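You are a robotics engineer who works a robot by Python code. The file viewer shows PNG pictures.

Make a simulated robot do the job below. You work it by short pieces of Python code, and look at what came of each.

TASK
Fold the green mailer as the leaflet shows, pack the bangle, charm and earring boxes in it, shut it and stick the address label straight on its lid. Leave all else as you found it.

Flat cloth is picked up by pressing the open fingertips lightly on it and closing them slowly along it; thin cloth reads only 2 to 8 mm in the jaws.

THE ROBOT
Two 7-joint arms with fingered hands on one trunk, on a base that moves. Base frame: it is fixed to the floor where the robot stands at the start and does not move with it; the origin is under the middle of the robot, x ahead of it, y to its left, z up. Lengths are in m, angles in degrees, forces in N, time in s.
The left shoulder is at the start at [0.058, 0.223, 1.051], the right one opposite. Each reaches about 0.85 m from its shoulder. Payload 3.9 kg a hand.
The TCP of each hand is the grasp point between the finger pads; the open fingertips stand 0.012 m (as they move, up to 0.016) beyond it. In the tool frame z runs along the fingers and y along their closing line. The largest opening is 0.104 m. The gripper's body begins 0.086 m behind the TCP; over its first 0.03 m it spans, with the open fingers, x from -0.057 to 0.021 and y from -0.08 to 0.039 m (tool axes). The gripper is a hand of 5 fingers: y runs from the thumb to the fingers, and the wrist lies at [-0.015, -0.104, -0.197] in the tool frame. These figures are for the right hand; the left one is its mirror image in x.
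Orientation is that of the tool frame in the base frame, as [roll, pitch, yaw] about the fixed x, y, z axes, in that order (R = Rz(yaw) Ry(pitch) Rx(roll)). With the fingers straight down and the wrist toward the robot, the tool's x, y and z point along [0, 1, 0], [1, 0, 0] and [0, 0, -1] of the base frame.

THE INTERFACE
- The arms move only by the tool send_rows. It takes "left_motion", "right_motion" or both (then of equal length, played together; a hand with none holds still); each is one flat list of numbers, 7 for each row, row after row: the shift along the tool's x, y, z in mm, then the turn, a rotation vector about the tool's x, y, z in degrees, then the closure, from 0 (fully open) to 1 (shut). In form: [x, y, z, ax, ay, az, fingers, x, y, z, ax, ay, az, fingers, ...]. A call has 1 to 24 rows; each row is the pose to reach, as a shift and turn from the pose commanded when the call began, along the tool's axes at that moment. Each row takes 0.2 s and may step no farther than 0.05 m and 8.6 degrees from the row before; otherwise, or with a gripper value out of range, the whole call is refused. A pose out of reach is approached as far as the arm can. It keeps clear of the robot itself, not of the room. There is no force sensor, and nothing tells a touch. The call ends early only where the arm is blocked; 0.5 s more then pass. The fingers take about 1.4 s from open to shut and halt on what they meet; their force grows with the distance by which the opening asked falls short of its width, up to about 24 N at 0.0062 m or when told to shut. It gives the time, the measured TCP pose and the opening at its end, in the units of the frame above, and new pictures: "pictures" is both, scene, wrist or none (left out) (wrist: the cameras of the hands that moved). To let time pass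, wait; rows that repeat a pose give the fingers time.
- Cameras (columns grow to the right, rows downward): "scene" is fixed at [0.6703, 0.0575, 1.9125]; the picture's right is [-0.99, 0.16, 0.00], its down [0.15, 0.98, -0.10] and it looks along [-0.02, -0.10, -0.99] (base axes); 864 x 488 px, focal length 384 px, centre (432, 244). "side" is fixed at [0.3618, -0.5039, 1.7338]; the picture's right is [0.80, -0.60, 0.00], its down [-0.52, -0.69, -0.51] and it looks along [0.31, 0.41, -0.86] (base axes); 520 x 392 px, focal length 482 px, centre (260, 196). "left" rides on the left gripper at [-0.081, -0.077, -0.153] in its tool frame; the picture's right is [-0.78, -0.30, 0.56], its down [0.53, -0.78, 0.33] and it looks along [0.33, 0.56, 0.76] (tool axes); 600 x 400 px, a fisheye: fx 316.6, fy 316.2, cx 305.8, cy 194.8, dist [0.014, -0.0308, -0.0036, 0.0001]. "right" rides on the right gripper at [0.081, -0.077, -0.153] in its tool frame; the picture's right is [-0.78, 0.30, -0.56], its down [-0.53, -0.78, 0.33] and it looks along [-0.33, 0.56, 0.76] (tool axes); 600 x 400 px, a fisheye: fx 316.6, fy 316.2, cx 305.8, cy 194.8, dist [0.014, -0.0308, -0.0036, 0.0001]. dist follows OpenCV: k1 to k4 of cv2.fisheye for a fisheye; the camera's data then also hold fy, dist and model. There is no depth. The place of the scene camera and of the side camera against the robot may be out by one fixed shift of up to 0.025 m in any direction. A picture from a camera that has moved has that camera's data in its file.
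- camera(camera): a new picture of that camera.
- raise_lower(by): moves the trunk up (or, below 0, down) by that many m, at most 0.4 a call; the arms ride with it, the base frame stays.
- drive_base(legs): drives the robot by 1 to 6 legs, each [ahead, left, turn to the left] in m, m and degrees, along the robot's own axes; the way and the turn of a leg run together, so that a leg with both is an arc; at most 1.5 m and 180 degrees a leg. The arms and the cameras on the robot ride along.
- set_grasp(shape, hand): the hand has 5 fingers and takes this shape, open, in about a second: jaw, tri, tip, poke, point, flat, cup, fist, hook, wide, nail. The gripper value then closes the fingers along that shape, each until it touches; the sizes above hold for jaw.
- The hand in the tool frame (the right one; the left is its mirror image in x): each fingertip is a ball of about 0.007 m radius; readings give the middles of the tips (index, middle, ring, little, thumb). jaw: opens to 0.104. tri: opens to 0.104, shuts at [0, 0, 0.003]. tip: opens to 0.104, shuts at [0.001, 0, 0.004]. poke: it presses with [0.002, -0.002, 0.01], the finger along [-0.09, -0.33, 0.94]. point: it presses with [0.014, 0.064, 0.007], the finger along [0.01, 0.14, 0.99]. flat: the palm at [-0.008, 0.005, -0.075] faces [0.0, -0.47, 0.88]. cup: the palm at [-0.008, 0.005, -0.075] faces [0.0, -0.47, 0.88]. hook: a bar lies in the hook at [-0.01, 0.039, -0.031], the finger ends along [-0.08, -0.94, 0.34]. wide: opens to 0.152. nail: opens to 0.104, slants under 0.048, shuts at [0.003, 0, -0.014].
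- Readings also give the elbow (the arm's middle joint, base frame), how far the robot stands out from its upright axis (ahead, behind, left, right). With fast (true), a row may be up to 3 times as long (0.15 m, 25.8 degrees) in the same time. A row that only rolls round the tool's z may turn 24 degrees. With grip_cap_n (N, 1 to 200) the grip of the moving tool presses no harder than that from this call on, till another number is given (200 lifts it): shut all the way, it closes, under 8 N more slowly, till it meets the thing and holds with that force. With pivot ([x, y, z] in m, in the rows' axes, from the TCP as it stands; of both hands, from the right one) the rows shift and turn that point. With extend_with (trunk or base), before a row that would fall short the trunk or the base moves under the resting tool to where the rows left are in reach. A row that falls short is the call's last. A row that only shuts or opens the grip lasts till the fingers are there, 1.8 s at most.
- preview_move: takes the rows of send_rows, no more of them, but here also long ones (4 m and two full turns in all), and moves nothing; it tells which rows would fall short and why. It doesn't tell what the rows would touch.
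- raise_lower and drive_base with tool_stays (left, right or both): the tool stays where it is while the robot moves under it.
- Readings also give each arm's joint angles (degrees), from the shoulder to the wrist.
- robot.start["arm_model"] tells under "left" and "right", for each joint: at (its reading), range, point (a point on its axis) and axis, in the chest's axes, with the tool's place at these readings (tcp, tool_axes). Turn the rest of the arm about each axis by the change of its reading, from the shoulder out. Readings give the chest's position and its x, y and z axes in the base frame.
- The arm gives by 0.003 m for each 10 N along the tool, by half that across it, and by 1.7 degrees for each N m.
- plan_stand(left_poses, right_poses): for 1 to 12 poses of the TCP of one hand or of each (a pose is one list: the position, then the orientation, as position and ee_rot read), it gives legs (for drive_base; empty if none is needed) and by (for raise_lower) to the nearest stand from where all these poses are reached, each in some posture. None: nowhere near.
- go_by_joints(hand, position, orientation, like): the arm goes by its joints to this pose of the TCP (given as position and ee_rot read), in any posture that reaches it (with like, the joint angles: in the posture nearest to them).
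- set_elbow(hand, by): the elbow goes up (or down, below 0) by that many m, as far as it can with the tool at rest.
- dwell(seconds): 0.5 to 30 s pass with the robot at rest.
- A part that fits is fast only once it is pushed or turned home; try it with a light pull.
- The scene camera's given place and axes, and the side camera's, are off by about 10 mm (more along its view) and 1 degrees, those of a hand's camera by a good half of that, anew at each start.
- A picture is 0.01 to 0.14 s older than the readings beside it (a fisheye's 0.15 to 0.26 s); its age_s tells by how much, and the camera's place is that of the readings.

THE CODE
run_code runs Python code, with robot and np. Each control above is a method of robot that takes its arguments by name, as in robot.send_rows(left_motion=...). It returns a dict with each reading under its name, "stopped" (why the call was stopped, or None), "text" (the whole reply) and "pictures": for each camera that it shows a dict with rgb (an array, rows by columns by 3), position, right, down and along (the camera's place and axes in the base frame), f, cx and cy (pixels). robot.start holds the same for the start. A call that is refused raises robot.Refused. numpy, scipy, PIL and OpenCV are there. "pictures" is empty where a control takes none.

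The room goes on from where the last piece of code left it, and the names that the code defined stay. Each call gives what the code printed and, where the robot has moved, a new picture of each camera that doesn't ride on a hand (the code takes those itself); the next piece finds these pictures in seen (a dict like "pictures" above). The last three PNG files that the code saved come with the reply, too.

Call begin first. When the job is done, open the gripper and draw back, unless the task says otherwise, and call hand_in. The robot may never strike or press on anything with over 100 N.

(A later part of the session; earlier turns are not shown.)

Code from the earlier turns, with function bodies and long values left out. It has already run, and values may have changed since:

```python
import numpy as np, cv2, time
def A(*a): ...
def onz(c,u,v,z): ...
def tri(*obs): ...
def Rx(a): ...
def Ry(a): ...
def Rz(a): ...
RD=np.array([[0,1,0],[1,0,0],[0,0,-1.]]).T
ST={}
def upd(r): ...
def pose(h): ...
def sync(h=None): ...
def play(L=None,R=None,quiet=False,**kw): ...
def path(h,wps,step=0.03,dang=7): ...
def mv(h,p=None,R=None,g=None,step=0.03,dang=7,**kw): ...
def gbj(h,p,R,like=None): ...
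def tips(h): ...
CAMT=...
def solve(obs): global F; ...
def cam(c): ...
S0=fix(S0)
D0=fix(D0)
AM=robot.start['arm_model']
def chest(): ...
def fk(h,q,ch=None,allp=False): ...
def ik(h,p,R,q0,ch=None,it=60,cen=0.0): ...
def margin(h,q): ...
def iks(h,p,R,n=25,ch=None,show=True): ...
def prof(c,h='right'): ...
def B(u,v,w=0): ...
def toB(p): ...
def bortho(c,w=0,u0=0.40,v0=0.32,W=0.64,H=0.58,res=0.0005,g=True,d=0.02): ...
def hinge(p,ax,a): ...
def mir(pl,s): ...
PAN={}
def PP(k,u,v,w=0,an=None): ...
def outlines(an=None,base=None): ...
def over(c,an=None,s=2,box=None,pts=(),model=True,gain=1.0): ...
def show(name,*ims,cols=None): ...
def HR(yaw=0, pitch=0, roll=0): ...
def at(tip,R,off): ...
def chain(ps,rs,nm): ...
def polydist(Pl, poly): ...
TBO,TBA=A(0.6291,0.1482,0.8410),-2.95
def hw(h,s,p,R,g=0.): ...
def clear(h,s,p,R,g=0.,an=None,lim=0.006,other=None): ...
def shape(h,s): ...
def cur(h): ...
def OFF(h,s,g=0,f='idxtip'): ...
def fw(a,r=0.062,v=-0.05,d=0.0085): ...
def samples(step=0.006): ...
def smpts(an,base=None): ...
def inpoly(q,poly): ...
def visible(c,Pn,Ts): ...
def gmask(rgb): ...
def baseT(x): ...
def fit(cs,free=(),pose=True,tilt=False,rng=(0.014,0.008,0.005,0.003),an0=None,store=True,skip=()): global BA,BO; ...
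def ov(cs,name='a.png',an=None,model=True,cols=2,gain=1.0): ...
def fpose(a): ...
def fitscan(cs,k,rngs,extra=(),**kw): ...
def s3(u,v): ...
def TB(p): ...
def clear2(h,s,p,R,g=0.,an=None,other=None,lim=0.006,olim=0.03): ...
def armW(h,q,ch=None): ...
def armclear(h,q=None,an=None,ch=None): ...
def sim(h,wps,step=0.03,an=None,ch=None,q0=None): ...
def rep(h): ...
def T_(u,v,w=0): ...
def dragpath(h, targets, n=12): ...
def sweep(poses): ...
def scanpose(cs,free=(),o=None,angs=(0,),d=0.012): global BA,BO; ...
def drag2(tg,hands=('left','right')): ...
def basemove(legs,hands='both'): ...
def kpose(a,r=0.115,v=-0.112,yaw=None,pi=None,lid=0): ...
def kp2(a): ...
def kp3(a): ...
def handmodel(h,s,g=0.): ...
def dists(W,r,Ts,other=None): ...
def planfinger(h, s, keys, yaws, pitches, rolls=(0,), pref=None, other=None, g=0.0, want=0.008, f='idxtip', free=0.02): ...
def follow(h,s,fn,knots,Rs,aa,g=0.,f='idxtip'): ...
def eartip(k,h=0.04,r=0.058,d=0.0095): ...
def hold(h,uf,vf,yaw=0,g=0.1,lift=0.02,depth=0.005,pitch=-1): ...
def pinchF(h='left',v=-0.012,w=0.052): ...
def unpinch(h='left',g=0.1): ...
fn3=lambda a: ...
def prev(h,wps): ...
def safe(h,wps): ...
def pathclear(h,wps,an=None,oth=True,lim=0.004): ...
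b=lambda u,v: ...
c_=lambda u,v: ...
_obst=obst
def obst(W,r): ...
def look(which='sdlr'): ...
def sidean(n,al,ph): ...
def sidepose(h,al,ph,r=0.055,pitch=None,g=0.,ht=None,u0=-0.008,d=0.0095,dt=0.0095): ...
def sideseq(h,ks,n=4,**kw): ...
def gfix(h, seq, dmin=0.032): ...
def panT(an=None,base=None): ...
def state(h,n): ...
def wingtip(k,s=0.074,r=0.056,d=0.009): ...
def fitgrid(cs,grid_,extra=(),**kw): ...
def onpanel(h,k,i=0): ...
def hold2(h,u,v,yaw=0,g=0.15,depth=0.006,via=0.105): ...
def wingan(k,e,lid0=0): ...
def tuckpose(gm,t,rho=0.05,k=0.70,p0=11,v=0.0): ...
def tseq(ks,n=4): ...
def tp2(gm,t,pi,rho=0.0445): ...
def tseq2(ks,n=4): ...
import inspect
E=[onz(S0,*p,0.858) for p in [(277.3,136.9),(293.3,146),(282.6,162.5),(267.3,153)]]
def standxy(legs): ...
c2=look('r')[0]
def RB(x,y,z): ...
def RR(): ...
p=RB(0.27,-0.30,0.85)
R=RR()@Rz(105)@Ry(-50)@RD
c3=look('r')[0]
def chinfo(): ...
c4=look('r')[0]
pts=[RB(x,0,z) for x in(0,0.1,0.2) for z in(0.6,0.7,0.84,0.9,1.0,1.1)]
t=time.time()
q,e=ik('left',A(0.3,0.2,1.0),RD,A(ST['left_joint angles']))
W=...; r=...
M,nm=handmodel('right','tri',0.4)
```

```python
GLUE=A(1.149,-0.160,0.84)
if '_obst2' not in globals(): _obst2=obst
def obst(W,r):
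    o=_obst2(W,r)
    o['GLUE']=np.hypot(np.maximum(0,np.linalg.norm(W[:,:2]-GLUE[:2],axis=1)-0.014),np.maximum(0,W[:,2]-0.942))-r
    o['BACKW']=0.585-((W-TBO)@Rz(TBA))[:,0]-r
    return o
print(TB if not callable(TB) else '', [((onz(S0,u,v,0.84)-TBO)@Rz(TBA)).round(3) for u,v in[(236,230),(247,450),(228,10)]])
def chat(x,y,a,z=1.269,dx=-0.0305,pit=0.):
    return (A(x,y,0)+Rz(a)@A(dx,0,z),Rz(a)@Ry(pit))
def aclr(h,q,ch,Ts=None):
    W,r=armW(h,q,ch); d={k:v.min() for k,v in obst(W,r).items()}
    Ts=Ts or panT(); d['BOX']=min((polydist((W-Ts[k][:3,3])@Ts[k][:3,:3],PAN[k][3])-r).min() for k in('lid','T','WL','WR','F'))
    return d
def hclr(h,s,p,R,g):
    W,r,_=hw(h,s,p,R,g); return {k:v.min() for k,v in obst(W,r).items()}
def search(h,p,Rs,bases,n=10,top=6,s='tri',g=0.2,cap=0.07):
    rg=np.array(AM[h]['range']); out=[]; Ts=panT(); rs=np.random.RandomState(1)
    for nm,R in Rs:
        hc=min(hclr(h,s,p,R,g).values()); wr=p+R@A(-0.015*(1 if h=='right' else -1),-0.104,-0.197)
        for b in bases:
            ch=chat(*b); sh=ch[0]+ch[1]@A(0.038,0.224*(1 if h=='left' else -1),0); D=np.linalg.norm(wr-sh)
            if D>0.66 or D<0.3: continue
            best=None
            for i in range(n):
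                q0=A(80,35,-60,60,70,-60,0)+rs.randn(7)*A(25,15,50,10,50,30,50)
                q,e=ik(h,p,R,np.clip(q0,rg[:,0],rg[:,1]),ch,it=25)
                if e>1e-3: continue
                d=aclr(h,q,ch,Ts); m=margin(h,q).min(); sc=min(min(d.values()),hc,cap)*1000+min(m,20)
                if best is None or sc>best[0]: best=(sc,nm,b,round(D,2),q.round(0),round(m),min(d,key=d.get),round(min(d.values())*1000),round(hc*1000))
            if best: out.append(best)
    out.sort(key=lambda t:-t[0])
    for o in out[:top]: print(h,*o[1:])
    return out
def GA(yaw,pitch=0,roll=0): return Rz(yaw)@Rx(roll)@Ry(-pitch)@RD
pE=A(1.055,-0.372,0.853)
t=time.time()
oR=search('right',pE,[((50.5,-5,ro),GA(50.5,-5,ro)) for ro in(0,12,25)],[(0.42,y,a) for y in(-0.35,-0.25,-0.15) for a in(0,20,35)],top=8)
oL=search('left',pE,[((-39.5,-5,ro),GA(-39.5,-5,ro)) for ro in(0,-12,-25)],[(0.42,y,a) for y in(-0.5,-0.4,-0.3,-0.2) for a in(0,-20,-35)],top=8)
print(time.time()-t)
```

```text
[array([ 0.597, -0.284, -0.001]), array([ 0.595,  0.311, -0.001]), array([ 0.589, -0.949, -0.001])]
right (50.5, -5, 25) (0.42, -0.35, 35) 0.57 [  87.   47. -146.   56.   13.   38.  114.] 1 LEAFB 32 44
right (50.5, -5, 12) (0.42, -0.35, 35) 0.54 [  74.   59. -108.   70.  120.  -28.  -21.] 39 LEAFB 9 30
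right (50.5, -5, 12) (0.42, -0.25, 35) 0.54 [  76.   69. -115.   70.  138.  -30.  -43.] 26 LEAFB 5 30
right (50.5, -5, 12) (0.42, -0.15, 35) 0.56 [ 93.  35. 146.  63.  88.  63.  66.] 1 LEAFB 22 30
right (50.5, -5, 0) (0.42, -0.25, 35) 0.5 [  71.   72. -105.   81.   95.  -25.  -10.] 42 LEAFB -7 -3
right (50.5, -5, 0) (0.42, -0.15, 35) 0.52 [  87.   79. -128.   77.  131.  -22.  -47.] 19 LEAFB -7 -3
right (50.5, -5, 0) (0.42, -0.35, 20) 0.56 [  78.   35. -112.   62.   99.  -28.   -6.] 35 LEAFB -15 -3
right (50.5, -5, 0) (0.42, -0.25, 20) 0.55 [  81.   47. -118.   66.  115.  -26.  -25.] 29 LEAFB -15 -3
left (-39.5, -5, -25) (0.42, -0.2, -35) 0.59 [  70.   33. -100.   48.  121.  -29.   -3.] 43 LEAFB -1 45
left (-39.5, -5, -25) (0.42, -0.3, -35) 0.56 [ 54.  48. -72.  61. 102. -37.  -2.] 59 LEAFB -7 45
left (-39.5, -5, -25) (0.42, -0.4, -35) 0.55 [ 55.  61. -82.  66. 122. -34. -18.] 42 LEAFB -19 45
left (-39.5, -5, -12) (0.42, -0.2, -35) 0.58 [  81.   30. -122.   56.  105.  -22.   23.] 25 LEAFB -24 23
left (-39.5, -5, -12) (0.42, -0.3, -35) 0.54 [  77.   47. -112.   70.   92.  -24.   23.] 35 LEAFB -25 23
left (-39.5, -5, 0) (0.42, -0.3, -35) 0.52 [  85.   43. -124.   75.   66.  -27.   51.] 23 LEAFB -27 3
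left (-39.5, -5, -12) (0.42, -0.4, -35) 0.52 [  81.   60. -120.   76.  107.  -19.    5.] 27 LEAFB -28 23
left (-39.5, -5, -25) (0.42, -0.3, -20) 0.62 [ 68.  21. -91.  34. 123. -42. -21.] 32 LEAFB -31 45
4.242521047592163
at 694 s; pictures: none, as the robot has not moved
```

```python
def edgex(y): return 0.5063+ (y-0.1545)*np.tan(np.radians(2.95))
def bodyclr(x,y,a):
    # thigh corners at table height against the table's front edge
    return min(-0.123-((A(x,y,0)+Rz(a)@A(px,py,0)-TBO)@Rz(TBA))[0] for px in(-0.03,-0.2) for py in(-0.1,0.1))
def xmax(y,a,m=0.045):
    x=0.3
    return x+bodyclr(x,y,a)-m
print([(a,round(xmax(-0.3,a),3)) for a in(0,20,35,50,70,90)])
t=time.time()
bsR=[(round(xmax(y,a),3),y,a) for y in(-0.6,-0.5,-0.4,-0.3,-0.2,-0.1,0.0) for a in(20,40,60,80)]
bsL=[(round(xmax(y,a),3),y,a) for y in(-0.6,-0.5,-0.4,-0.3,-0.2,-0.1,0.0) for a in(-20,-40,-60,-80)]
for yaw in(50.5,-39.5,140.5):
    search('right',pE,[((yaw,-5,ro),GA(yaw,-5,ro)) for ro in(-40,-25,0,25,40)],bsR,top=4,n=6)
for yaw in(50.5,-39.5,-129.5):
    search('left',pE,[((yaw,-5,ro),GA(yaw,-5,ro)) for ro in(-40,-25,0,25,40)],bsL,top=4,n=6)
print(time.time()-t)
```

```text
[(0, np.float64(0.462)), (20, np.float64(0.426)), (35, np.float64(0.4)), (50, np.float64(0.376)), (70, np.float64(0.351)), (90, np.float64(0.327))]
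right (50.5, -5, 25) (np.float64(0.337), -0.4, 80) 0.57 [  36.   93. -118.   56.   44.   50.   93.] 29 LEAFB 36 44
right (50.5, -5, 25) (np.float64(0.357), -0.4, 60) 0.57 [  85.   74. -145.   56.   15.   39.  112.] 2 LEAFB 31 44
right (50.5, -5, 25) (np.float64(0.327), -0.6, 80) 0.59 [  78.   75. -146.   47.   28.   38.  117.] 1 LEAFB 27 44
right (50.5, -5, 0) (np.float64(0.347), -0.6, 60) 0.57 [  76.   55. -111.   57.   91.  -27.   18.] 36 LEAFB 6 -3
right (-39.5, -5, -25) (np.float64(0.347), -0.2, 80) 0.52 [  42.  101. -111.   77.   82.  -53.  100.] 36 LEAFB 7 43
right (-39.5, -5, -25) (np.float64(0.342), -0.3, 80) 0.53 [  50.   95. -104.   74.   79.  -68.  102.] 43 LEAFB 7 43
right (-39.5, -5, -40) (np.float64(0.357), 0.0, 80) 0.58 [   6.   88. -121.   54.  132.  -32.   62.] 26 LEAFB 6 12
right (-39.5, -5, -25) (np.float64(0.352), -0.1, 80) 0.53 [   1.  100. -100.   73.  103.  -27.   92.] 47 LEAFB 5 43
right (140.5, -5, -40) (np.float64(0.332), -0.5, 80) 0.55 [ 10.  92. -80.  65.  40.  47. -12.] 55 LEAFB 28 40
right (140.5, -5, -25) (np.float64(0.342), -0.3, 80) 0.58 [  32.   93. -133.   54.   47.   72.  -11.] 14 LEAFB 34 44
right (140.5, -5, -40) (np.float64(0.337), -0.4, 80) 0.55 [  21.   94. -109.   64.   54.   61.  -24.] 38 LEAFB 26 40
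right (140.5, -5, -40) (np.float64(0.327), -0.6, 80) 0.57 [  54.   84. -109.   59.   22.   38.    4.] 38 LEAFB 21 40
left (50.5, -5, 25) (np.float64(0.331), -0.6, -80) 0.56 [  14.   97. -100.   63.  110.  -45.   89.] 47 LEAFB 40 30
left (50.5, -5, 25) (np.float64(0.337), -0.5, -80) 0.55 [ 28.  96. -93.  68.  93. -62. 100.] 51 LEAFB 33 30
left (50.5, -5, 25) (np.float64(0.342), -0.4, -80) 0.55 [  58.   88. -107.   65.   85.  -77.  105.] 38 LEAFB 20 30
left (50.5, -5, 0) (np.float64(0.331), -0.6, -80) 0.5 [-10. 103. -94.  82.  69.  -7. 153.] 19 LEAFB 12 30
left (-39.5, -5, -40) (np.float64(0.362), 0.0, -80) 0.61 [ 32.  61. -44.  36. 136. -36. -18.] 28 LEAFB 32 44
left (-39.5, -5, -40) (np.float64(0.357), -0.1, -80) 0.58 [ -5.  63.  -3.  52. 125. -39. -17.] 39 LEAFB 29 44
left (-39.5, -5, -40) (np.float64(0.38), -0.1, -60) 0.61 [ 45.  49. -54.  39. 124. -39. -16.] 37 BOX 24 44
left (-39.5, -5, -40) (np.float64(0.375), -0.2, -60) 0.58 [ 39.  65. -66.  52. 150. -35. -29.] 14 LEAFB 26 44
left (-129.5, -5, 0) (np.float64(0.342), -0.4, -80) 0.6 [-18.  90. -61.  44.  10.  70.  37.] 42 BACKW 24 22
left (-129.5, -5, 25) (np.float64(0.342), -0.4, -80) 0.55 [  33.   99. -119.   66.   42.   55.   -3.] 28 LEAFB 14 1
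left (-129.5, -5, 25) (np.float64(0.347), -0.3, -80) 0.53 [ 13.  98. -86.  72.  33.  42.   7.] 49 LEAFB 13 1
left (-129.5, -5, 25) (np.float64(0.362), 0.0, -80) 0.6 [  57.   66.  -88.   46.  143.  -36. -109.] 21 LEAFB 1 1
24.72296166419983
at 694 s; pictures: none, as the robot has not moved
```

```python
t=time.time()
def search2(h,tipf,Rs,bases,s,g,f,**kw):
    out=[]
    import io,contextlib
    for nm,R in Rs:
        with contextlib.redirect_stdout(io.StringIO()):
            out+=search(h,at(tipf,R,OFF(h,s,g,f)),[(nm,R)],bases,s=s,g=g,n=5,cap=0.1)
    out.sort(key=lambda t:-t[0])
    for o in out[:kw.get('top',5)]: print(h,s,*o[1:])
    return out
bsR=[(round(float(xmax(y,a)),3),y,a) for y in(-0.45,-0.3,-0.15) for a in(0,20,40)]
bsL=[(round(float(xmax(y,a)),3),y,a) for y in(-0.45,-0.3,-0.15) for a in(0,-20,-40)]
o=search2('left',A(1.06,-0.415,0.85),[((yaw,pi,ro),GA(yaw,pi,ro)) for yaw in(-90,-65,-40) for pi in(-45,-35,-25) for ro in(-10,0,10)],bsL,'jaw',0.,'midtip')
o=search2('left',A(1.055,-0.372,0.866),[((yaw,pi,ro),GA(yaw,pi,ro)) for yaw in(-90,-45,0) for pi in(-45,-35,-25) for ro in(-10,0,10)],bsL,'point',0.,'idxtip')
o=search2('right',A(1.055,-0.372,0.866),[((yaw,pi,ro),GA(yaw,pi,ro)) for yaw in(-45,0,45,90) for pi in(-45,-35,-25) for ro in(-10,0,10)],bsR,'point',0.,'idxtip')
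print(time.time()-t)
```

```text
left jaw (-65, -45, 0) (0.394, -0.45, -40) 0.58 [  96.   40. -146.   56.  126.  -60.  -24.] 1 LEAFB 52 54
left jaw (-65, -35, -10) (0.394, -0.45, -40) 0.58 [  94.   46. -144.   52.  140.  -59.  -40.] 3 LEAFB 46 44
left jaw (-40, -45, 0) (0.394, -0.45, -40) 0.58 [  95.   41. -145.   53.  130.  -62.   -3.] 2 LEAFB 51 44
left jaw (-90, -25, -10) (0.394, -0.45, -40) 0.59 [  89.   49. -136.   47.  143.  -61.  -70.] 11 LEAFB 35 34
left jaw (-90, -35, 0) (0.401, -0.3, -40) 0.6 [  87.   30. -128.   44.  121.  -60.  -43.] 19 LEAFB 27 25
left point (-90, -35, 0) (0.401, -0.3, -40) 0.59 [  89.   36. -128.   47.  119.  -61.  -46.] 19 LEAFB 41 39
left point (-45, -45, 0) (0.401, -0.3, -40) 0.61 [  88.   32. -129.   40.  121.  -72.   -3.] 18 LEAFB 39 50
left point (0, -45, 0) (0.401, -0.3, -40) 0.58 [  96.   34. -143.   52.  136.  -63.   40.] 4 LEAFB 51 66
left point (-45, -35, 0) (0.401, -0.3, -40) 0.57 [  97.   38. -141.   60.  123.  -53.    4.] 6 LEAFB 48 51
left point (-45, -45, 10) (0.394, -0.45, -40) 0.55 [  85.   57. -111.   67.   88.  -75.    8.] 36 LEAFB 33 59
right point (0, -45, -10) (0.391, -0.3, 40) 0.57 [  92.   52. -128.   60.  109.  -73.   43.] 19 LEAFB 58 65
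right point (90, -25, 0) (0.391, -0.3, 40) 0.57 [  93.   60. -130.   60.  125.  -53.  -65.] 17 BACKW 55 52
right point (45, -45, 0) (0.391, -0.3, 40) 0.58 [  91.   53. -128.   55.  113.  -69.   -8.] 19 BACKW 52 50
right point (0, -45, 0) (0.391, -0.3, 40) 0.56 [ 100.   54. -143.   62.  126.  -62.   33.] 4 BACKW 65 63
right point (0, -45, 0) (0.399, -0.15, 40) 0.55 [  93.   76. -125.   64.  110.  -69.   23.] 22 LEAFB 46 63
15.05440902709961
at 694 s; pictures: none, as the robot has not moved
```

```python
pB=A(1.0734,-0.053,0.851); pC=A(0.928,0.382,0.852)
bsR=[(round(float(xmax(y,a,m)),3),y,a) for y in(-0.2,-0.1,0.0,0.1) for a in(0,20,40,60) for m in(0.05,0.1)]
bsL=[(round(float(xmax(y,a,m)),3),y,a) for y in(-0.3,-0.2,-0.1,0.0,0.1) for a in(20,0,-20,-40) for m in(0.05,0.1,0.15)]
print('bangle')
for yaw in(-5.7,84.3): search('right',pB,[((yaw,0,0),GA(yaw))],bsR,top=4,n=6)
for yaw in(-5.7,-95.7): search('left',pB,[((yaw,0,0),GA(yaw))],bsL,top=4,n=6)
print('charm')
search('right',pC,[((91,0,ro),GA(91,0,ro)) for ro in(0,-15)],bsR,top=4,n=6)
o=search('left',pC,[((-89,0,ro),GA(-89,0,ro)) for ro in(0,15)],bsL,top=4,n=6)
o=search('left',pC,[((91,0,ro),GA(91,0,ro)) for ro in(0,-15)],bsL,top=4,n=6)
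```

```text
bangle
right (-5.7, 0, 0) (0.378, 0.1, 60) 0.45 [-36. 108. -39.  95.  11. -27. 154.] 18 LEAFB 82 69
right (-5.7, 0, 0) (0.328, 0.1, 60) 0.5 [ 14.  95. -68.  83.  38. -27. 107.] 52 LEAFB 61 69
right (-5.7, 0, 0) (0.407, 0.1, 40) 0.47 [ 98.  14. 146.  92. 155.  28.  62.] 1 LEAFB 103 69
right (-5.7, 0, 0) (0.428, 0.1, 0) 0.58 [  89.    8. -147.   54.   77.  -25.   82.] 0 LEAFB 66 69
right (84.3, 0, 0) (0.378, 0.1, 60) 0.57 [-21.  92. -45.  58.  13.  49.  61.] 45 LEAFB 18 44
right (84.3, 0, 0) (0.328, 0.1, 60) 0.61 [  9.  54.  50.  33.  61. -87. -95.] 28 LEAFB 12 44
right (84.3, 0, 0) (0.357, 0.1, 40) 0.62 [ 40.  45.   6.  28.  66. -81. -92.] 26 LEAF -4 44
right (84.3, 0, 0) (0.362, -0.2, 60) 0.58 [ 63.  65. -96.  52. 141. -36. -68.] 23 LEAFB -15 44
left (-5.7, 0, 0) (0.432, -0.3, -20) 0.51 [  73.   62. -108.   80.   47.  -31.   64.] 39 BOX 63 57
left (-5.7, 0, 0) (0.396, -0.3, -40) 0.49 [ 25.  87. -64.  85.  43. -26.  71.] 59 BOX 75 57
left (-5.7, 0, 0) (0.346, -0.3, -40) 0.54 [  79.   79. -122.   72.   60.  -19.   60.] 25 BOX 67 57
left (-5.7, 0, 0) (0.387, -0.2, -20) 0.55 [  84.   42. -126.   67.   56.  -29.   73.] 21 BOX 76 57
left (-95.7, 0, 0) (0.407, -0.1, -40) 0.59 [ 61.  59. -86.  51. 134. -54. -87.] 30 BACKW 66 64
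left (-95.7, 0, 0) (0.412, 0.0, -40) 0.59 [ 56.  47. -66.  48. 112. -57. -74.] 46 BACKW 66 64
left (-95.7, 0, 0) (0.417, 0.1, -40) 0.62 [ 66.  32. -83.  33. 122. -53. -74.] 31 BACKW 66 64
left (-95.7, 0, 0) (0.396, -0.3, -40) 0.62 [  68.   63. -131.   26.    3.   73.   58.] 16 BACKW 66 64
charm
right (91, 0, 0) (0.378, 0.1, 60) 0.51 [  74.   57. -108.   78.  100.  -22.  -18.] 39 BOX 78 146
right (91, 0, -15) (0.407, 0.1, 40) 0.53 [  83.   25. -123.   73.   61.  -19.   21.] 24 BOX 79 146
right (91, 0, -15) (0.378, 0.1, 60) 0.48 [  68.   58. -100.   88.   46.  -27.   22.] 47 BOX 71 146
right (91, 0, -15) (0.357, 0.1, 40) 0.56 [  83.   23. -125.   61.   96.  -14.  -13.] 22 BOX 70 146
left (-89, 0, 15) (0.468, -0.1, 0) 0.59 [  45.   58.  -55.   47.  117.  -73. -122.] 42 WALL 56 55
left (-89, 0, 15) (0.392, -0.1, -20) 0.6 [ 49.  75. -90.  42. -20.  66.  43.] 40 WALL 57 55
left (-89, 0, 15) (0.423, 0.0, 0) 0.57 [  35.   40.  -20.   57.   83.  -81. -106.] 34 WALL 57 55
left (-89, 0, 15) (0.373, 0.0, 0) 0.61 [  60.   41.  -70.   34.  120.  -69. -118.] 32 WALL 56 55
left (91, 0, 0) (0.432, -0.3, -20) 0.59 [  65.   79. -114.   51.   73.  -50.  104.] 33 BOX 74 147
left (91, 0, 0) (0.396, -0.3, -40) 0.59 [  8.  91. -94.  47. 113. -30.  95.] 45 BOX 90 147
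left (91, 0, 0) (0.463, -0.2, 0) 0.56 [  75.   56. -110.   64.   57.  -68.  116.] 37 BOX 73 147
left (91, 0, 0) (0.437, -0.2, -20) 0.53 [ 56.  83. -95.  75.  57. -66. 122.] 49 BOX 86 147
at 694 s; pictures: none, as the robot has not moved
```

```python
def toR(p):
    b=ST['robot x, y, heading']; return Rz(-b[2])@(A(p)-A(b[0],b[1],0))
print(ST['left_joint angles'],ST['right_joint angles'],ST['stands out'])
for q in [A(0,10,0,20,60,-30,20),A(-10,15,0,50,60,-40,20),A(-20,15,-10,80,60,-50,20),A(-20,20,-20,110,60,-60,20)]:
    p,R,pts,_=fk('left',q,None,True); print(q,'tcp',toR(p),'elbow',toR(pts[3]),'wrist',toR(pts[5]),'z',RR().T@R[:,2],'cam',toR(p+R@CAMT['left'][0]))
# base outline from the scene picture
c=look('s')[0]
for z in(0.2,):
    print([toR(onz(c,u,v,z)).round(2) for u,v in[(553,235),(556,215),(580,183),(615,174),(575,278),(610,290),(683,230),(668,195)]])
ch=chat(0.36,0.08,55)
for z in(0.851,1.0,1.15):
    print(z); o=iks('right',A(1.0734,-0.053,z),GA(-5.7),n=40,ch=ch,show=False)
    for m,q,el,w in o[:7]: print(round(m),q.round(0),el.round(2),{k:round(v*1000) for k,v in aclr('right',q,ch).items() if v<0.1})
```

```text
[50.7, 49.9, -40.1, 123.2, 62.1, -67.7, 17.4] [6.1, 59.2, -16.9, 82.9, 144.4, -101.7, -103.1] [0.526, 0.307, 0.543, 0.575]
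[  0.  10.   0.  20.  60. -30.  20.] tcp [0.1312 0.2344 0.4589] elbow [0.0276 0.2799 0.9466] wrist [0.1124 0.3305 0.66  ] z [-0.1095 -0.7771 -0.6196] cam [0.2061 0.291  0.6246]
[-10.  15.   0.  50.  60. -40.  20.] tcp [0.1987 0.2498 0.5288] elbow [-0.0277  0.3077  0.9541] wrist [0.1528 0.3621 0.7167] z [-0.1047 -0.7915 -0.6021] cam [0.2435 0.3051 0.7055]
[-20.  15. -10.  80.  60. -50.  20.] tcp [0.1848 0.113  0.6334] elbow [-0.0824  0.3043  0.9643] wrist [0.1617 0.2738 0.7873] z [-0.3187 -0.8233 -0.4695] cam [0.2253 0.1884 0.8036]
[-20.  20. -20. 110.  60. -60.  20.] tcp [0.1862 0.0188 0.7987] elbow [-0.0809  0.3285  0.9713] wrist [0.1918 0.2062 0.9207] z [-0.4934 -0.7331 -0.468 ] cam [0.2081 0.1093 0.9648]
[array([ 0.29, -0.08,  0.2 ]), array([ 0.25, -0.16,  0.2 ]), array([ 0.09, -0.27,  0.2 ]), array([-0.07, -0.26,  0.2 ]), array([0.26, 0.13, 0.2 ]), array([0.13, 0.23, 0.2 ]), array([-0.27,  0.07,  0.2 ]), array([-0.26, -0.1 ,  0.2 ])]
0.851
55 [ 26.  91. -70.  89.  36. -39. 102.] [ 0.82 -0.22  1.26] {'LEAF': 37, 'LEAFB': 35}
55 [ -4.  91. -41.  89.  36. -38. 102.] [ 0.82 -0.22  1.26] {'LEAF': 38, 'LEAFB': 36}
47 [-12.  38.  33.  89.  17. -68.  38.] [ 0.7  -0.19  1.02] {'LEAF': 35, 'LEAFB': 70, 'DISP': 69, 'BOX': 60}
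47 [-12.  38.  33.  89.  17. -68.  37.] [ 0.7  -0.19  1.02] {'LEAF': 35, 'LEAFB': 71, 'DISP': 69, 'BOX': 59}
45 [ -7.  32.  38.  89.  13. -70.  30.] [ 0.69 -0.16  1.  ] {'LEAF': 45, 'LEAFB': 79, 'DISP': 72, 'BOX': 37}
45 [ -6.  31.  39.  89.  12. -70.  28.] [ 0.69 -0.16  1.  ] {'LEAF': 47, 'LEAFB': 81, 'DISP': 75, 'BOX': 32}
43 [  1.  24.  46.  89.   5. -72.  16.] [ 0.68 -0.11  0.98] {'LEAF': 67, 'LEAFB': 92, 'BOX': -7}
1.0
40 [ 35. 107. -63. 102.  56. -48.  83.] [ 0.79 -0.25  1.34] {}
38 [  64.  104.  -84.  102. -126.   55. -103.] [ 0.78 -0.27  1.3 ] {'LEAFB': 100}
34 [ 102.  106. -112.  102. -130.   64. -111.] [ 0.77 -0.28  1.25] {'LEAF': 84, 'LEAFB': 83}
34 [-27.  59.  42. 102.  37. -81.  49.] [ 0.75 -0.25  1.12] {'LEAF': 54, 'LEAFB': 54}
33 [ 93.  10. 106. 102. 126.  54. 112.] [0.79 0.17 1.28] {}
33 [ 93.  10. 105. 102. 126.  54. 113.] [0.79 0.17 1.28] {}
32 [ 56.   9.  78. 102. -35. -83. -37.] [0.76 0.14 1.09] {'BOX': -11}
1.15
33 [129.  10. 105. 102.  88.  39. 120.] [0.75 0.12 1.47] {}
33 [128.  10. 104. 102.  89.  40. 120.] [0.75 0.12 1.46] {}
33 [  86.  105.  -73.  102. -117.   82. -123.] [ 0.77 -0.28  1.28] {}
32 [ 40. 115. -45. 102.  75. -64.  64.] [ 0.76 -0.27  1.37] {}
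31 [116.   8.  96. 102.  98.  53. 121.] [0.77 0.16 1.41] {}
31 [104.   8.  86. 102. -74. -66. -56.] [0.78 0.18 1.35] {}
31 [106.   8.  88. 102. 105.  63. 123.] [0.78 0.18 1.36] {}
at 696 s; pictures: scene, side
```

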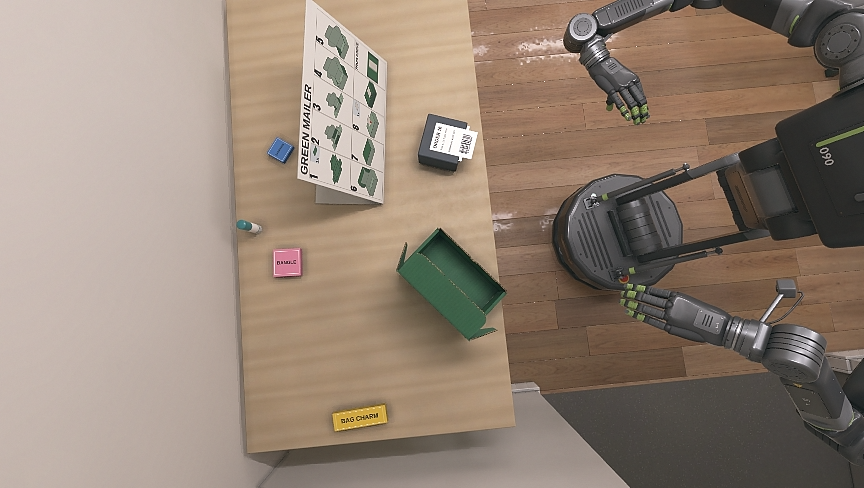

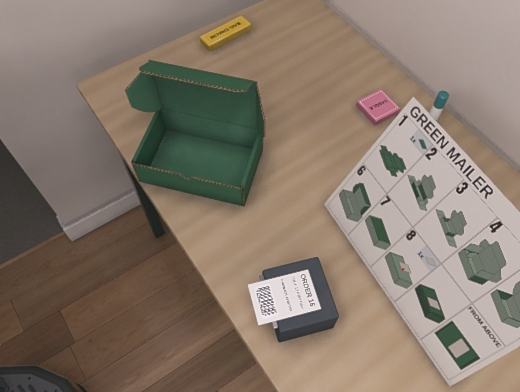

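```python
print('leg',onz(c2,403/2,398/2,0),'other',onz(c,825,45,0),onz(c,828,72,0))
qL=A(-10,15,0,50,60,-40,20); p,R=fk('left',qL)[:2]; gbj('left',p,R,like=qL); print(ST['stands out'])
shape('right','tri')
ST1=(0.36,0.09,55); ch=chat(*ST1); RBn=GA(-5.7,0,-10)
q=A(30,100,-60,90,45,-40,95)
for z in(0.851,0.9,1.0,1.1,1.2):
    q,e=ik('right',A(1.0734,-0.053,z),RBn,q,ch); print(z,q.round(0),round(e,4),{k:round(v*1000) for k,v in aclr('right',q,ch).items() if v<0.12})
qH=q
```

```text
leg [0.5809 0.4151 0.    ] other [-1.5168 -0.8538 -0.    ] [-1.4957 -0.7073  0.    ]
left B [-0.406   0.5397 -0.3124] err [0.7 0.3 0.8] 0.3 w 0.0959 q [-10.  16.  -1.  50.  61. -40.  20.] {}
[0.392, 0.308, 0.425, 0.575]
0.851 [ 24.  88. -65.  88.  38. -50.  92.] 0.0 {'LEAF': 52, 'LEAFB': 50}
0.9 [ 26.  94. -63.  94.  43. -53.  88.] 0.0001 {'LEAF': 71, 'LEAFB': 70}
1.0 [ 31. 104. -56. 101.  54. -60.  78.] 0.0 {}
1.1 [ 35. 110. -46. 102.  65. -69.  67.] 0.0 {}
1.2 [ 34. 112. -30.  98.  73. -81.  56.] 0.0001 {}
at 703 s; pictures: scene, side
```

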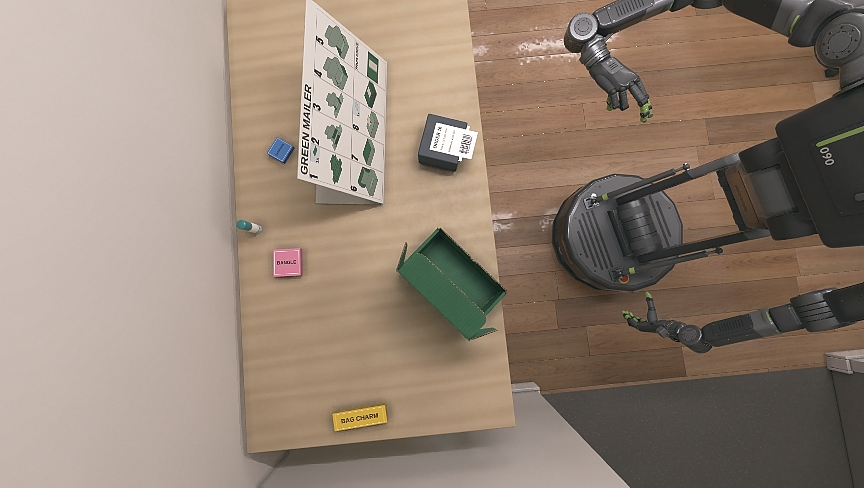

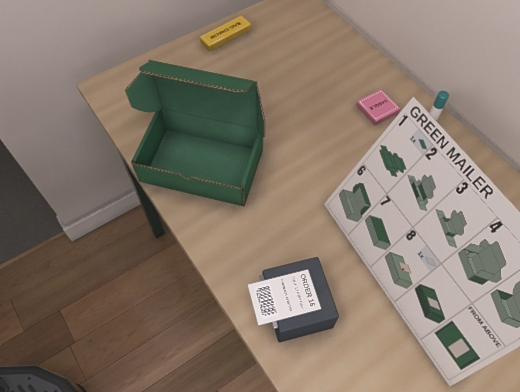

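```python
p,R=fk('right',qH)[:2]; print(p); gbj('right',p,R,like=qH)
def goto(x,y,a,hands=None,turnfirst=True):
    b=ST['robot x, y, heading']; d=A(x-b[0],y-b[1],0); da=a-b[2]; legs=[]
    if turnfirst:
        l=Rz(-a)@d
        if abs(da)>0.7: legs.append([0,0,float(da)])
        if np.linalg.norm(l)>0.004: legs.append([float(l[0]),float(l[1]),0])
    else:
        l=Rz(-b[2])@d
        if np.linalg.norm(l)>0.004: legs.append([float(l[0]),float(l[1]),0])
        if abs(da)>0.7: legs.append([0,0,float(da)])
    if legs: basemove(legs,hands)
goto(-0.17,0.05,55); rep('right'); chinfo()
goto(0.22,0.08,55); rep('right'); chinfo()
```

```text
[ 0.2174 -0.6474  1.1988]
right B [-0.769  -0.3078  0.3565] err [-0.5 -0.  -0.3] 0.1 w 0.1015 q [ 35. 112. -31.  98.  73. -81.  56.] {}
base None [-0.1725, 0.0505, 56.4]
right B [-0.1628 -0.057   0.3577] err [0. 0. 0.] 0.0 w 0.1015 q [ 35. 112. -31.  98.  73. -81.  56.] {}
chest rel [-0.0349 -0.0036  1.2693] pitch -0.0 [-0.383, 0.008] base [-0.1725, 0.0505, 56.4]
base None [0.2197, 0.0716, 55.0]
right B [ 0.1515 -0.288   0.3571] err [0. 0. 0.] 0.0 w 0.1015 q [ 35. 112. -31.  99.  73. -81.  56.] {}
chest rel [-0.0283 -0.0015  1.2697] pitch -0.0 [-0.383, 0.008] base [0.2197, 0.0716, 55.0]
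at 717 s; pictures: scene, side
```

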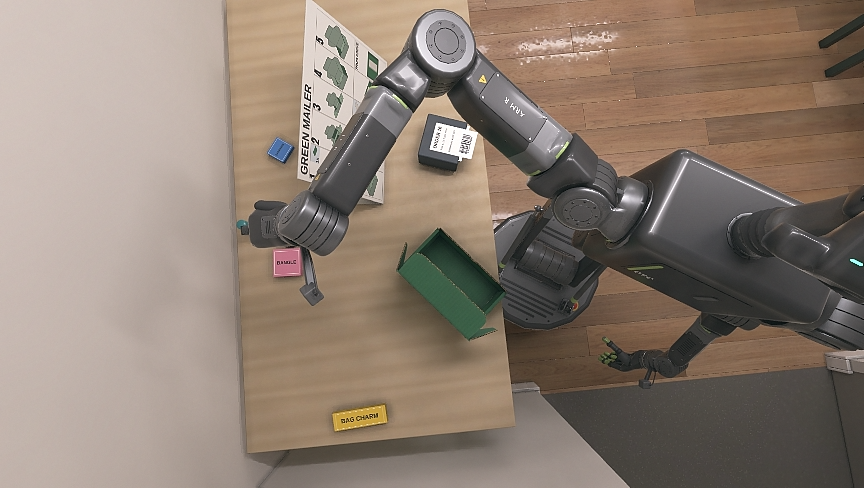

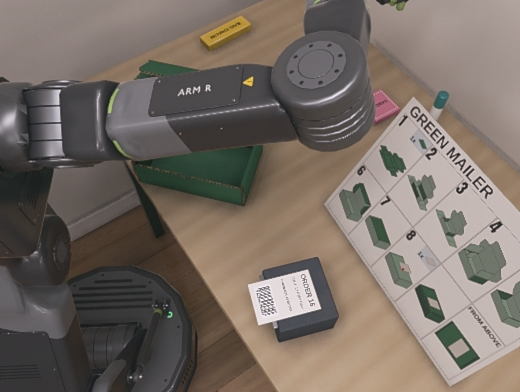

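```python
h1=look('r')[0]
goto(0.35,0.09,55); rep('right'); print('body',bodyclr(*ST['robot x, y, heading']))
h2=look('r')[0]
BG=[A(1.107,-0.0941,0.8556),A(1.0318,-0.0864,0.8556),A(1.0403,-0.0123,0.8556),A(1.1146,-0.0195,0.8556)]
show('a.png',over(h1,model=False,pts=BG+E,gain=1.3)); show('b.png',over(h2,model=False,pts=BG+E,gain=1.3))
```

```text
base None [0.355, 0.0928, 55.2]
right B [ 0.2681 -0.3532  0.3559] err [0. 0. 0.] 0.0 w 0.1015 q [ 35. 112. -31.  99.  73. -81.  56.] {}
body 0.07877330496421223
at 722 s; pictures: scene, side, a.png, b.png
```

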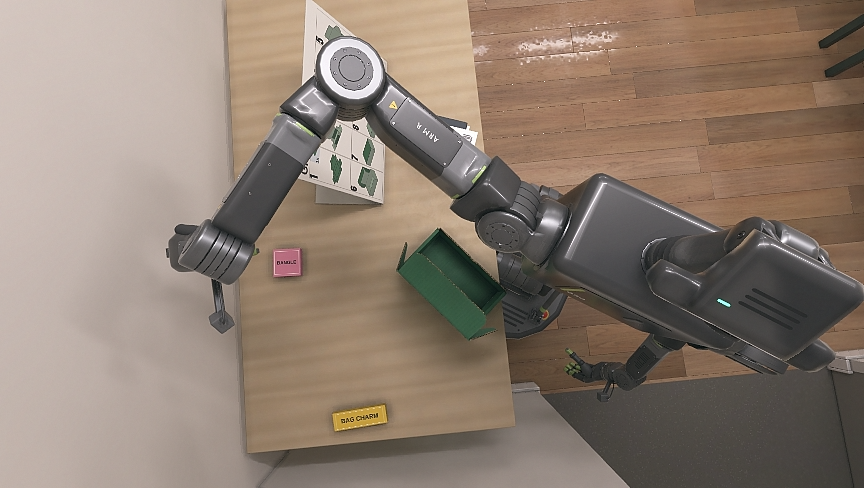

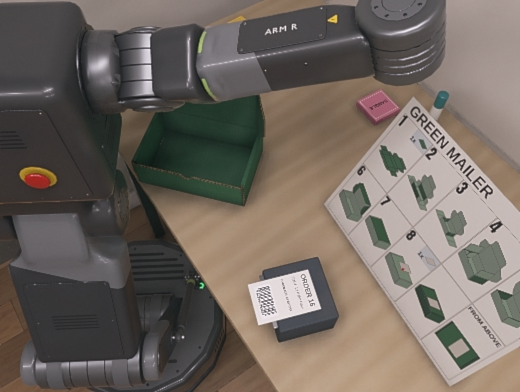

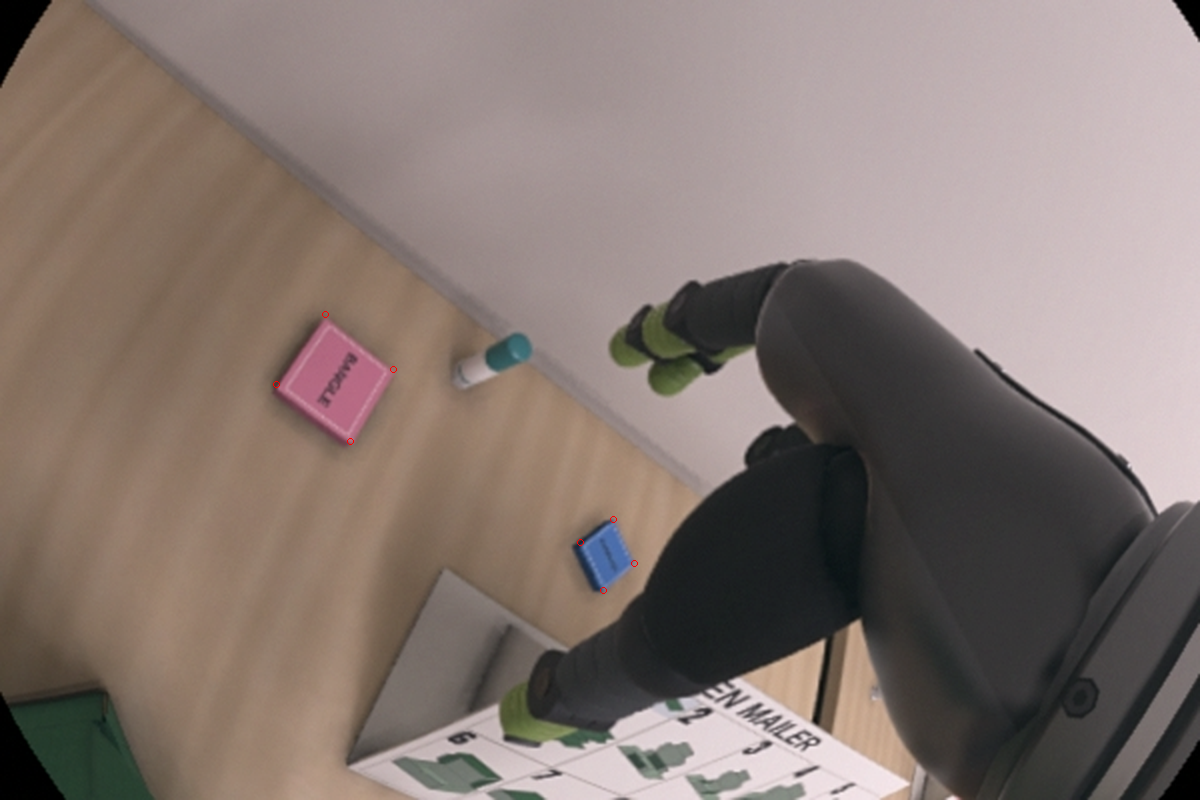

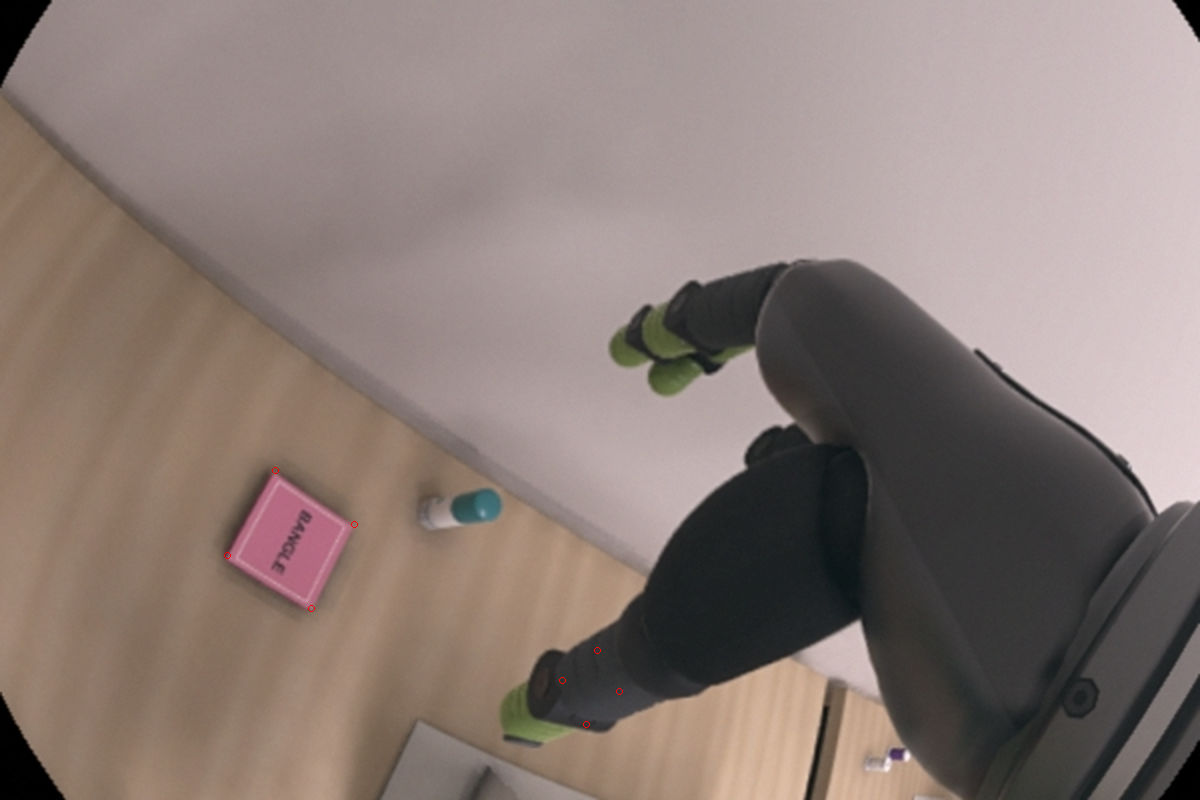

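```python
def realclr(h): return {k:round(v*1000) for k,v in aclr(h,A(ST[h+'_joint angles']),chest()).items() if v<0.1}
def careful(h,wps,lim=0.025,chunk=3,step=0.02,ign=(),**kw):
    s=path(h,wps,step)
    for i in range(0,len(s),chunk):
        q=A(ST[h+'_joint angles']); ch=chest()
        for p,R,_ in s[i:i+chunk]:
            q,e=ik(h,p,R,q,ch); d={k:v for k,v in aclr(h,q,ch).items() if k not in ign}
            if e>0.002 or min(d.values())<lim:
                print('HALT before',p,'e',round(e,4),q.round(0),{k:round(v*1000) for k,v in d.items() if v<0.1}); return False
        if not play(**{h[0].upper():s[i:i+chunk]},quiet=True,**kw): return False
    print(h,'at',pose(h)[0],'q',A(ST[h+'_joint angles']).round(0),'elbow',ST[h+'_elbow'],realclr(h),'chest z',ST['chest position'][2]); return True
pB=A(1.0732,-0.0535,0.8505)
ok=careful('right',[(A(pB[0],pB[1],1.05),RBn)]) and careful('right',[(A(pB[0],pB[1],0.95),RBn)]) and careful('right',[(A(pB[0],pB[1],0.89),RBn)])
h3,d3=look('r')[0],look('d')[0]
show('a.png',over(h3,model=False,pts=BG+E,gain=1.3)); print(tips('right'))
```

```text
right at [ 1.0765 -0.0553  1.0522] q [ 34. 108. -52. 101.  61. -63.  71.] elbow [0.7821, -0.2382, 1.3493] {} chest z 1.2692
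right at [ 1.0737 -0.0557  0.9517] q [ 29. 100. -61.  98.  50. -55.  82.] elbow [0.8037, -0.2219, 1.3074] {'LEAF': 98, 'LEAFB': 97} chest z 1.2696
right at [ 1.0766 -0.0545  0.8909] q [ 27.  93. -64.  92.  43. -52.  87.] elbow [0.8139, -0.2034, 1.2703] {'LEAF': 68, 'LEAFB': 67} chest z 1.2696
[[ 1.1356 -0.052   0.887 ]
 [ 1.1341 -0.0695  0.8889]
 [ 1.0681 -0.0683  0.9496]
 [ 1.067  -0.0776  0.9574]
 [ 1.0165 -0.0484  0.8891]]
at 732 s; pictures: scene, side, a.png
```

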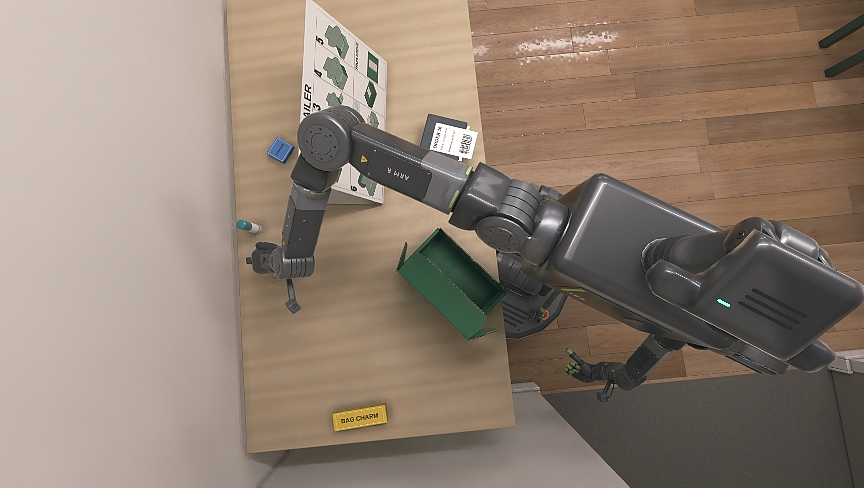

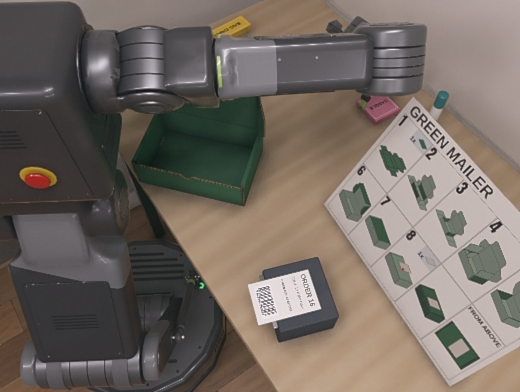

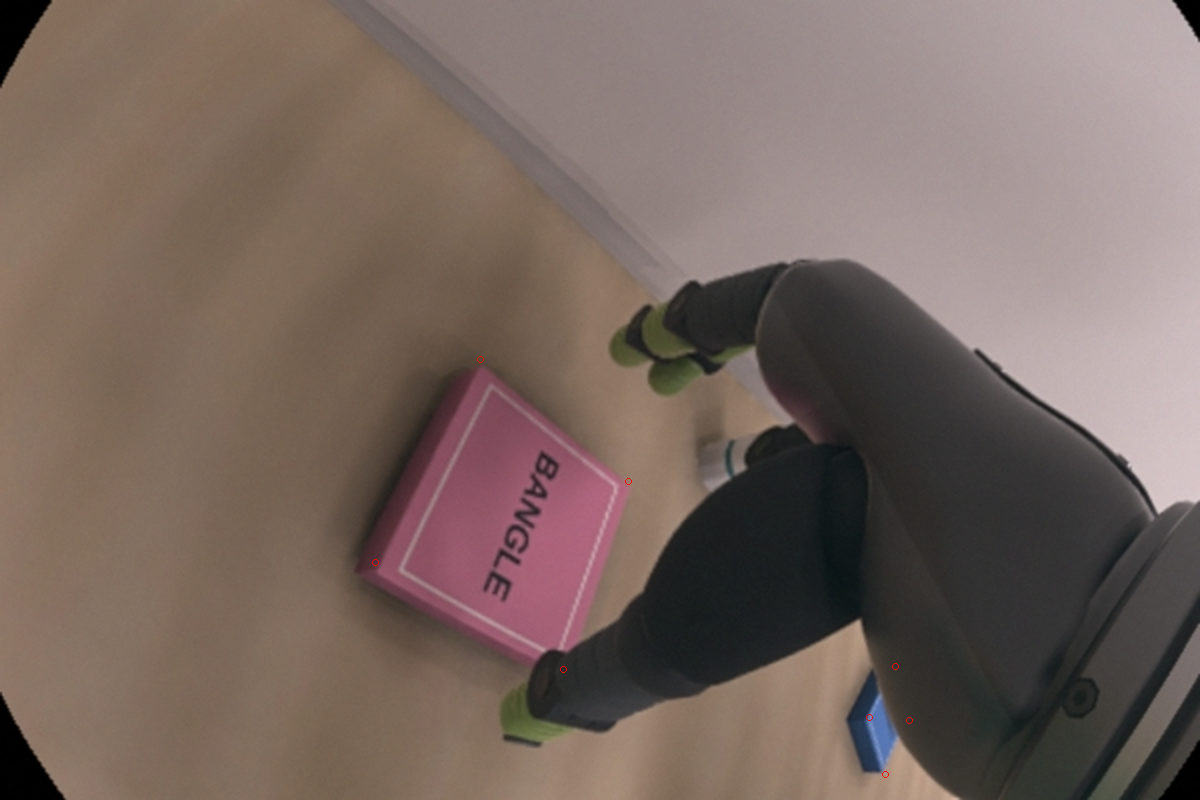

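```python
mv('right',g=0.12,quiet=True); upd(robot.dwell(seconds=0.5)); print(ST['right_fingertips'],ST['right_width'])
ft=A(ST['right_fingertips']); tz=(ft@RBn.T)[[0,1,4],2]; print(tz)
z=0.8497-tz.min()
pB=A(1.072,-0.0535,z)
careful('right',[(pB,RBn)],step=0.012); upd(robot.dwell(seconds=0.5)); print(tips('right')[[0,1,4]])
mv('right',g=0.6,grip_cap_n=10); print(ST['right_fingertips']); print(tips('right')[[0,1,4]])
zB=pose('right')[0][2]
mv('right',pB+A(0,0,0.03),step=0.01)
h3,d3=look('r')[0],look('d')[0]
show('a.png',over(h3,model=False,gain=1.3)); print(ST['right_width'])
```

```text
[[0.009, 0.0531, 0.0044], [-0.0087, 0.0527, 0.0044], [-0.0249, -0.0071, -0.055], [-0.0355, -0.0073, -0.061], [0.0003, -0.0526, 0.0032]] 0.0896
[-0.0059 -0.0028 -0.0032]
right at [ 1.0751 -0.0549  0.8575] q [ 25.  89. -65.  88.  40. -50.  90.] elbow [0.8207, -0.1979, 1.2543] {'LEAF': 55, 'LEAFB': 54} chest z 1.2696
[[ 1.1285 -0.0521  0.8517]
 [ 1.1265 -0.0694  0.8548]
 [ 1.0225 -0.0502  0.8544]]
right B [ 0.2724 -0.3627  0.0159] err [ 3.1 -1.4  2.3] 0.4 w 0.0702 q [ 25.  89. -65.  88.  39. -50.  90.] {}
[[0.0085, 0.0433, 0.0034], [-0.0089, 0.0427, 0.0038], [-0.0246, -0.0069, -0.0606], [-0.036, -0.0069, -0.066], [0.0008, -0.0422, 0.0025]]
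[[ 1.1189 -0.0513  0.853 ]
 [ 1.1167 -0.0684  0.8558]
 [ 1.0331 -0.0505  0.8553]]
right B [ 0.2724 -0.3622  0.0457] err [ 2.8 -1.   2.1] 0.4 w 0.069 q [ 26.  92. -64.  92.  42. -52.  88.] {}
0.069
at 741 s; pictures: scene, side, a.png
```

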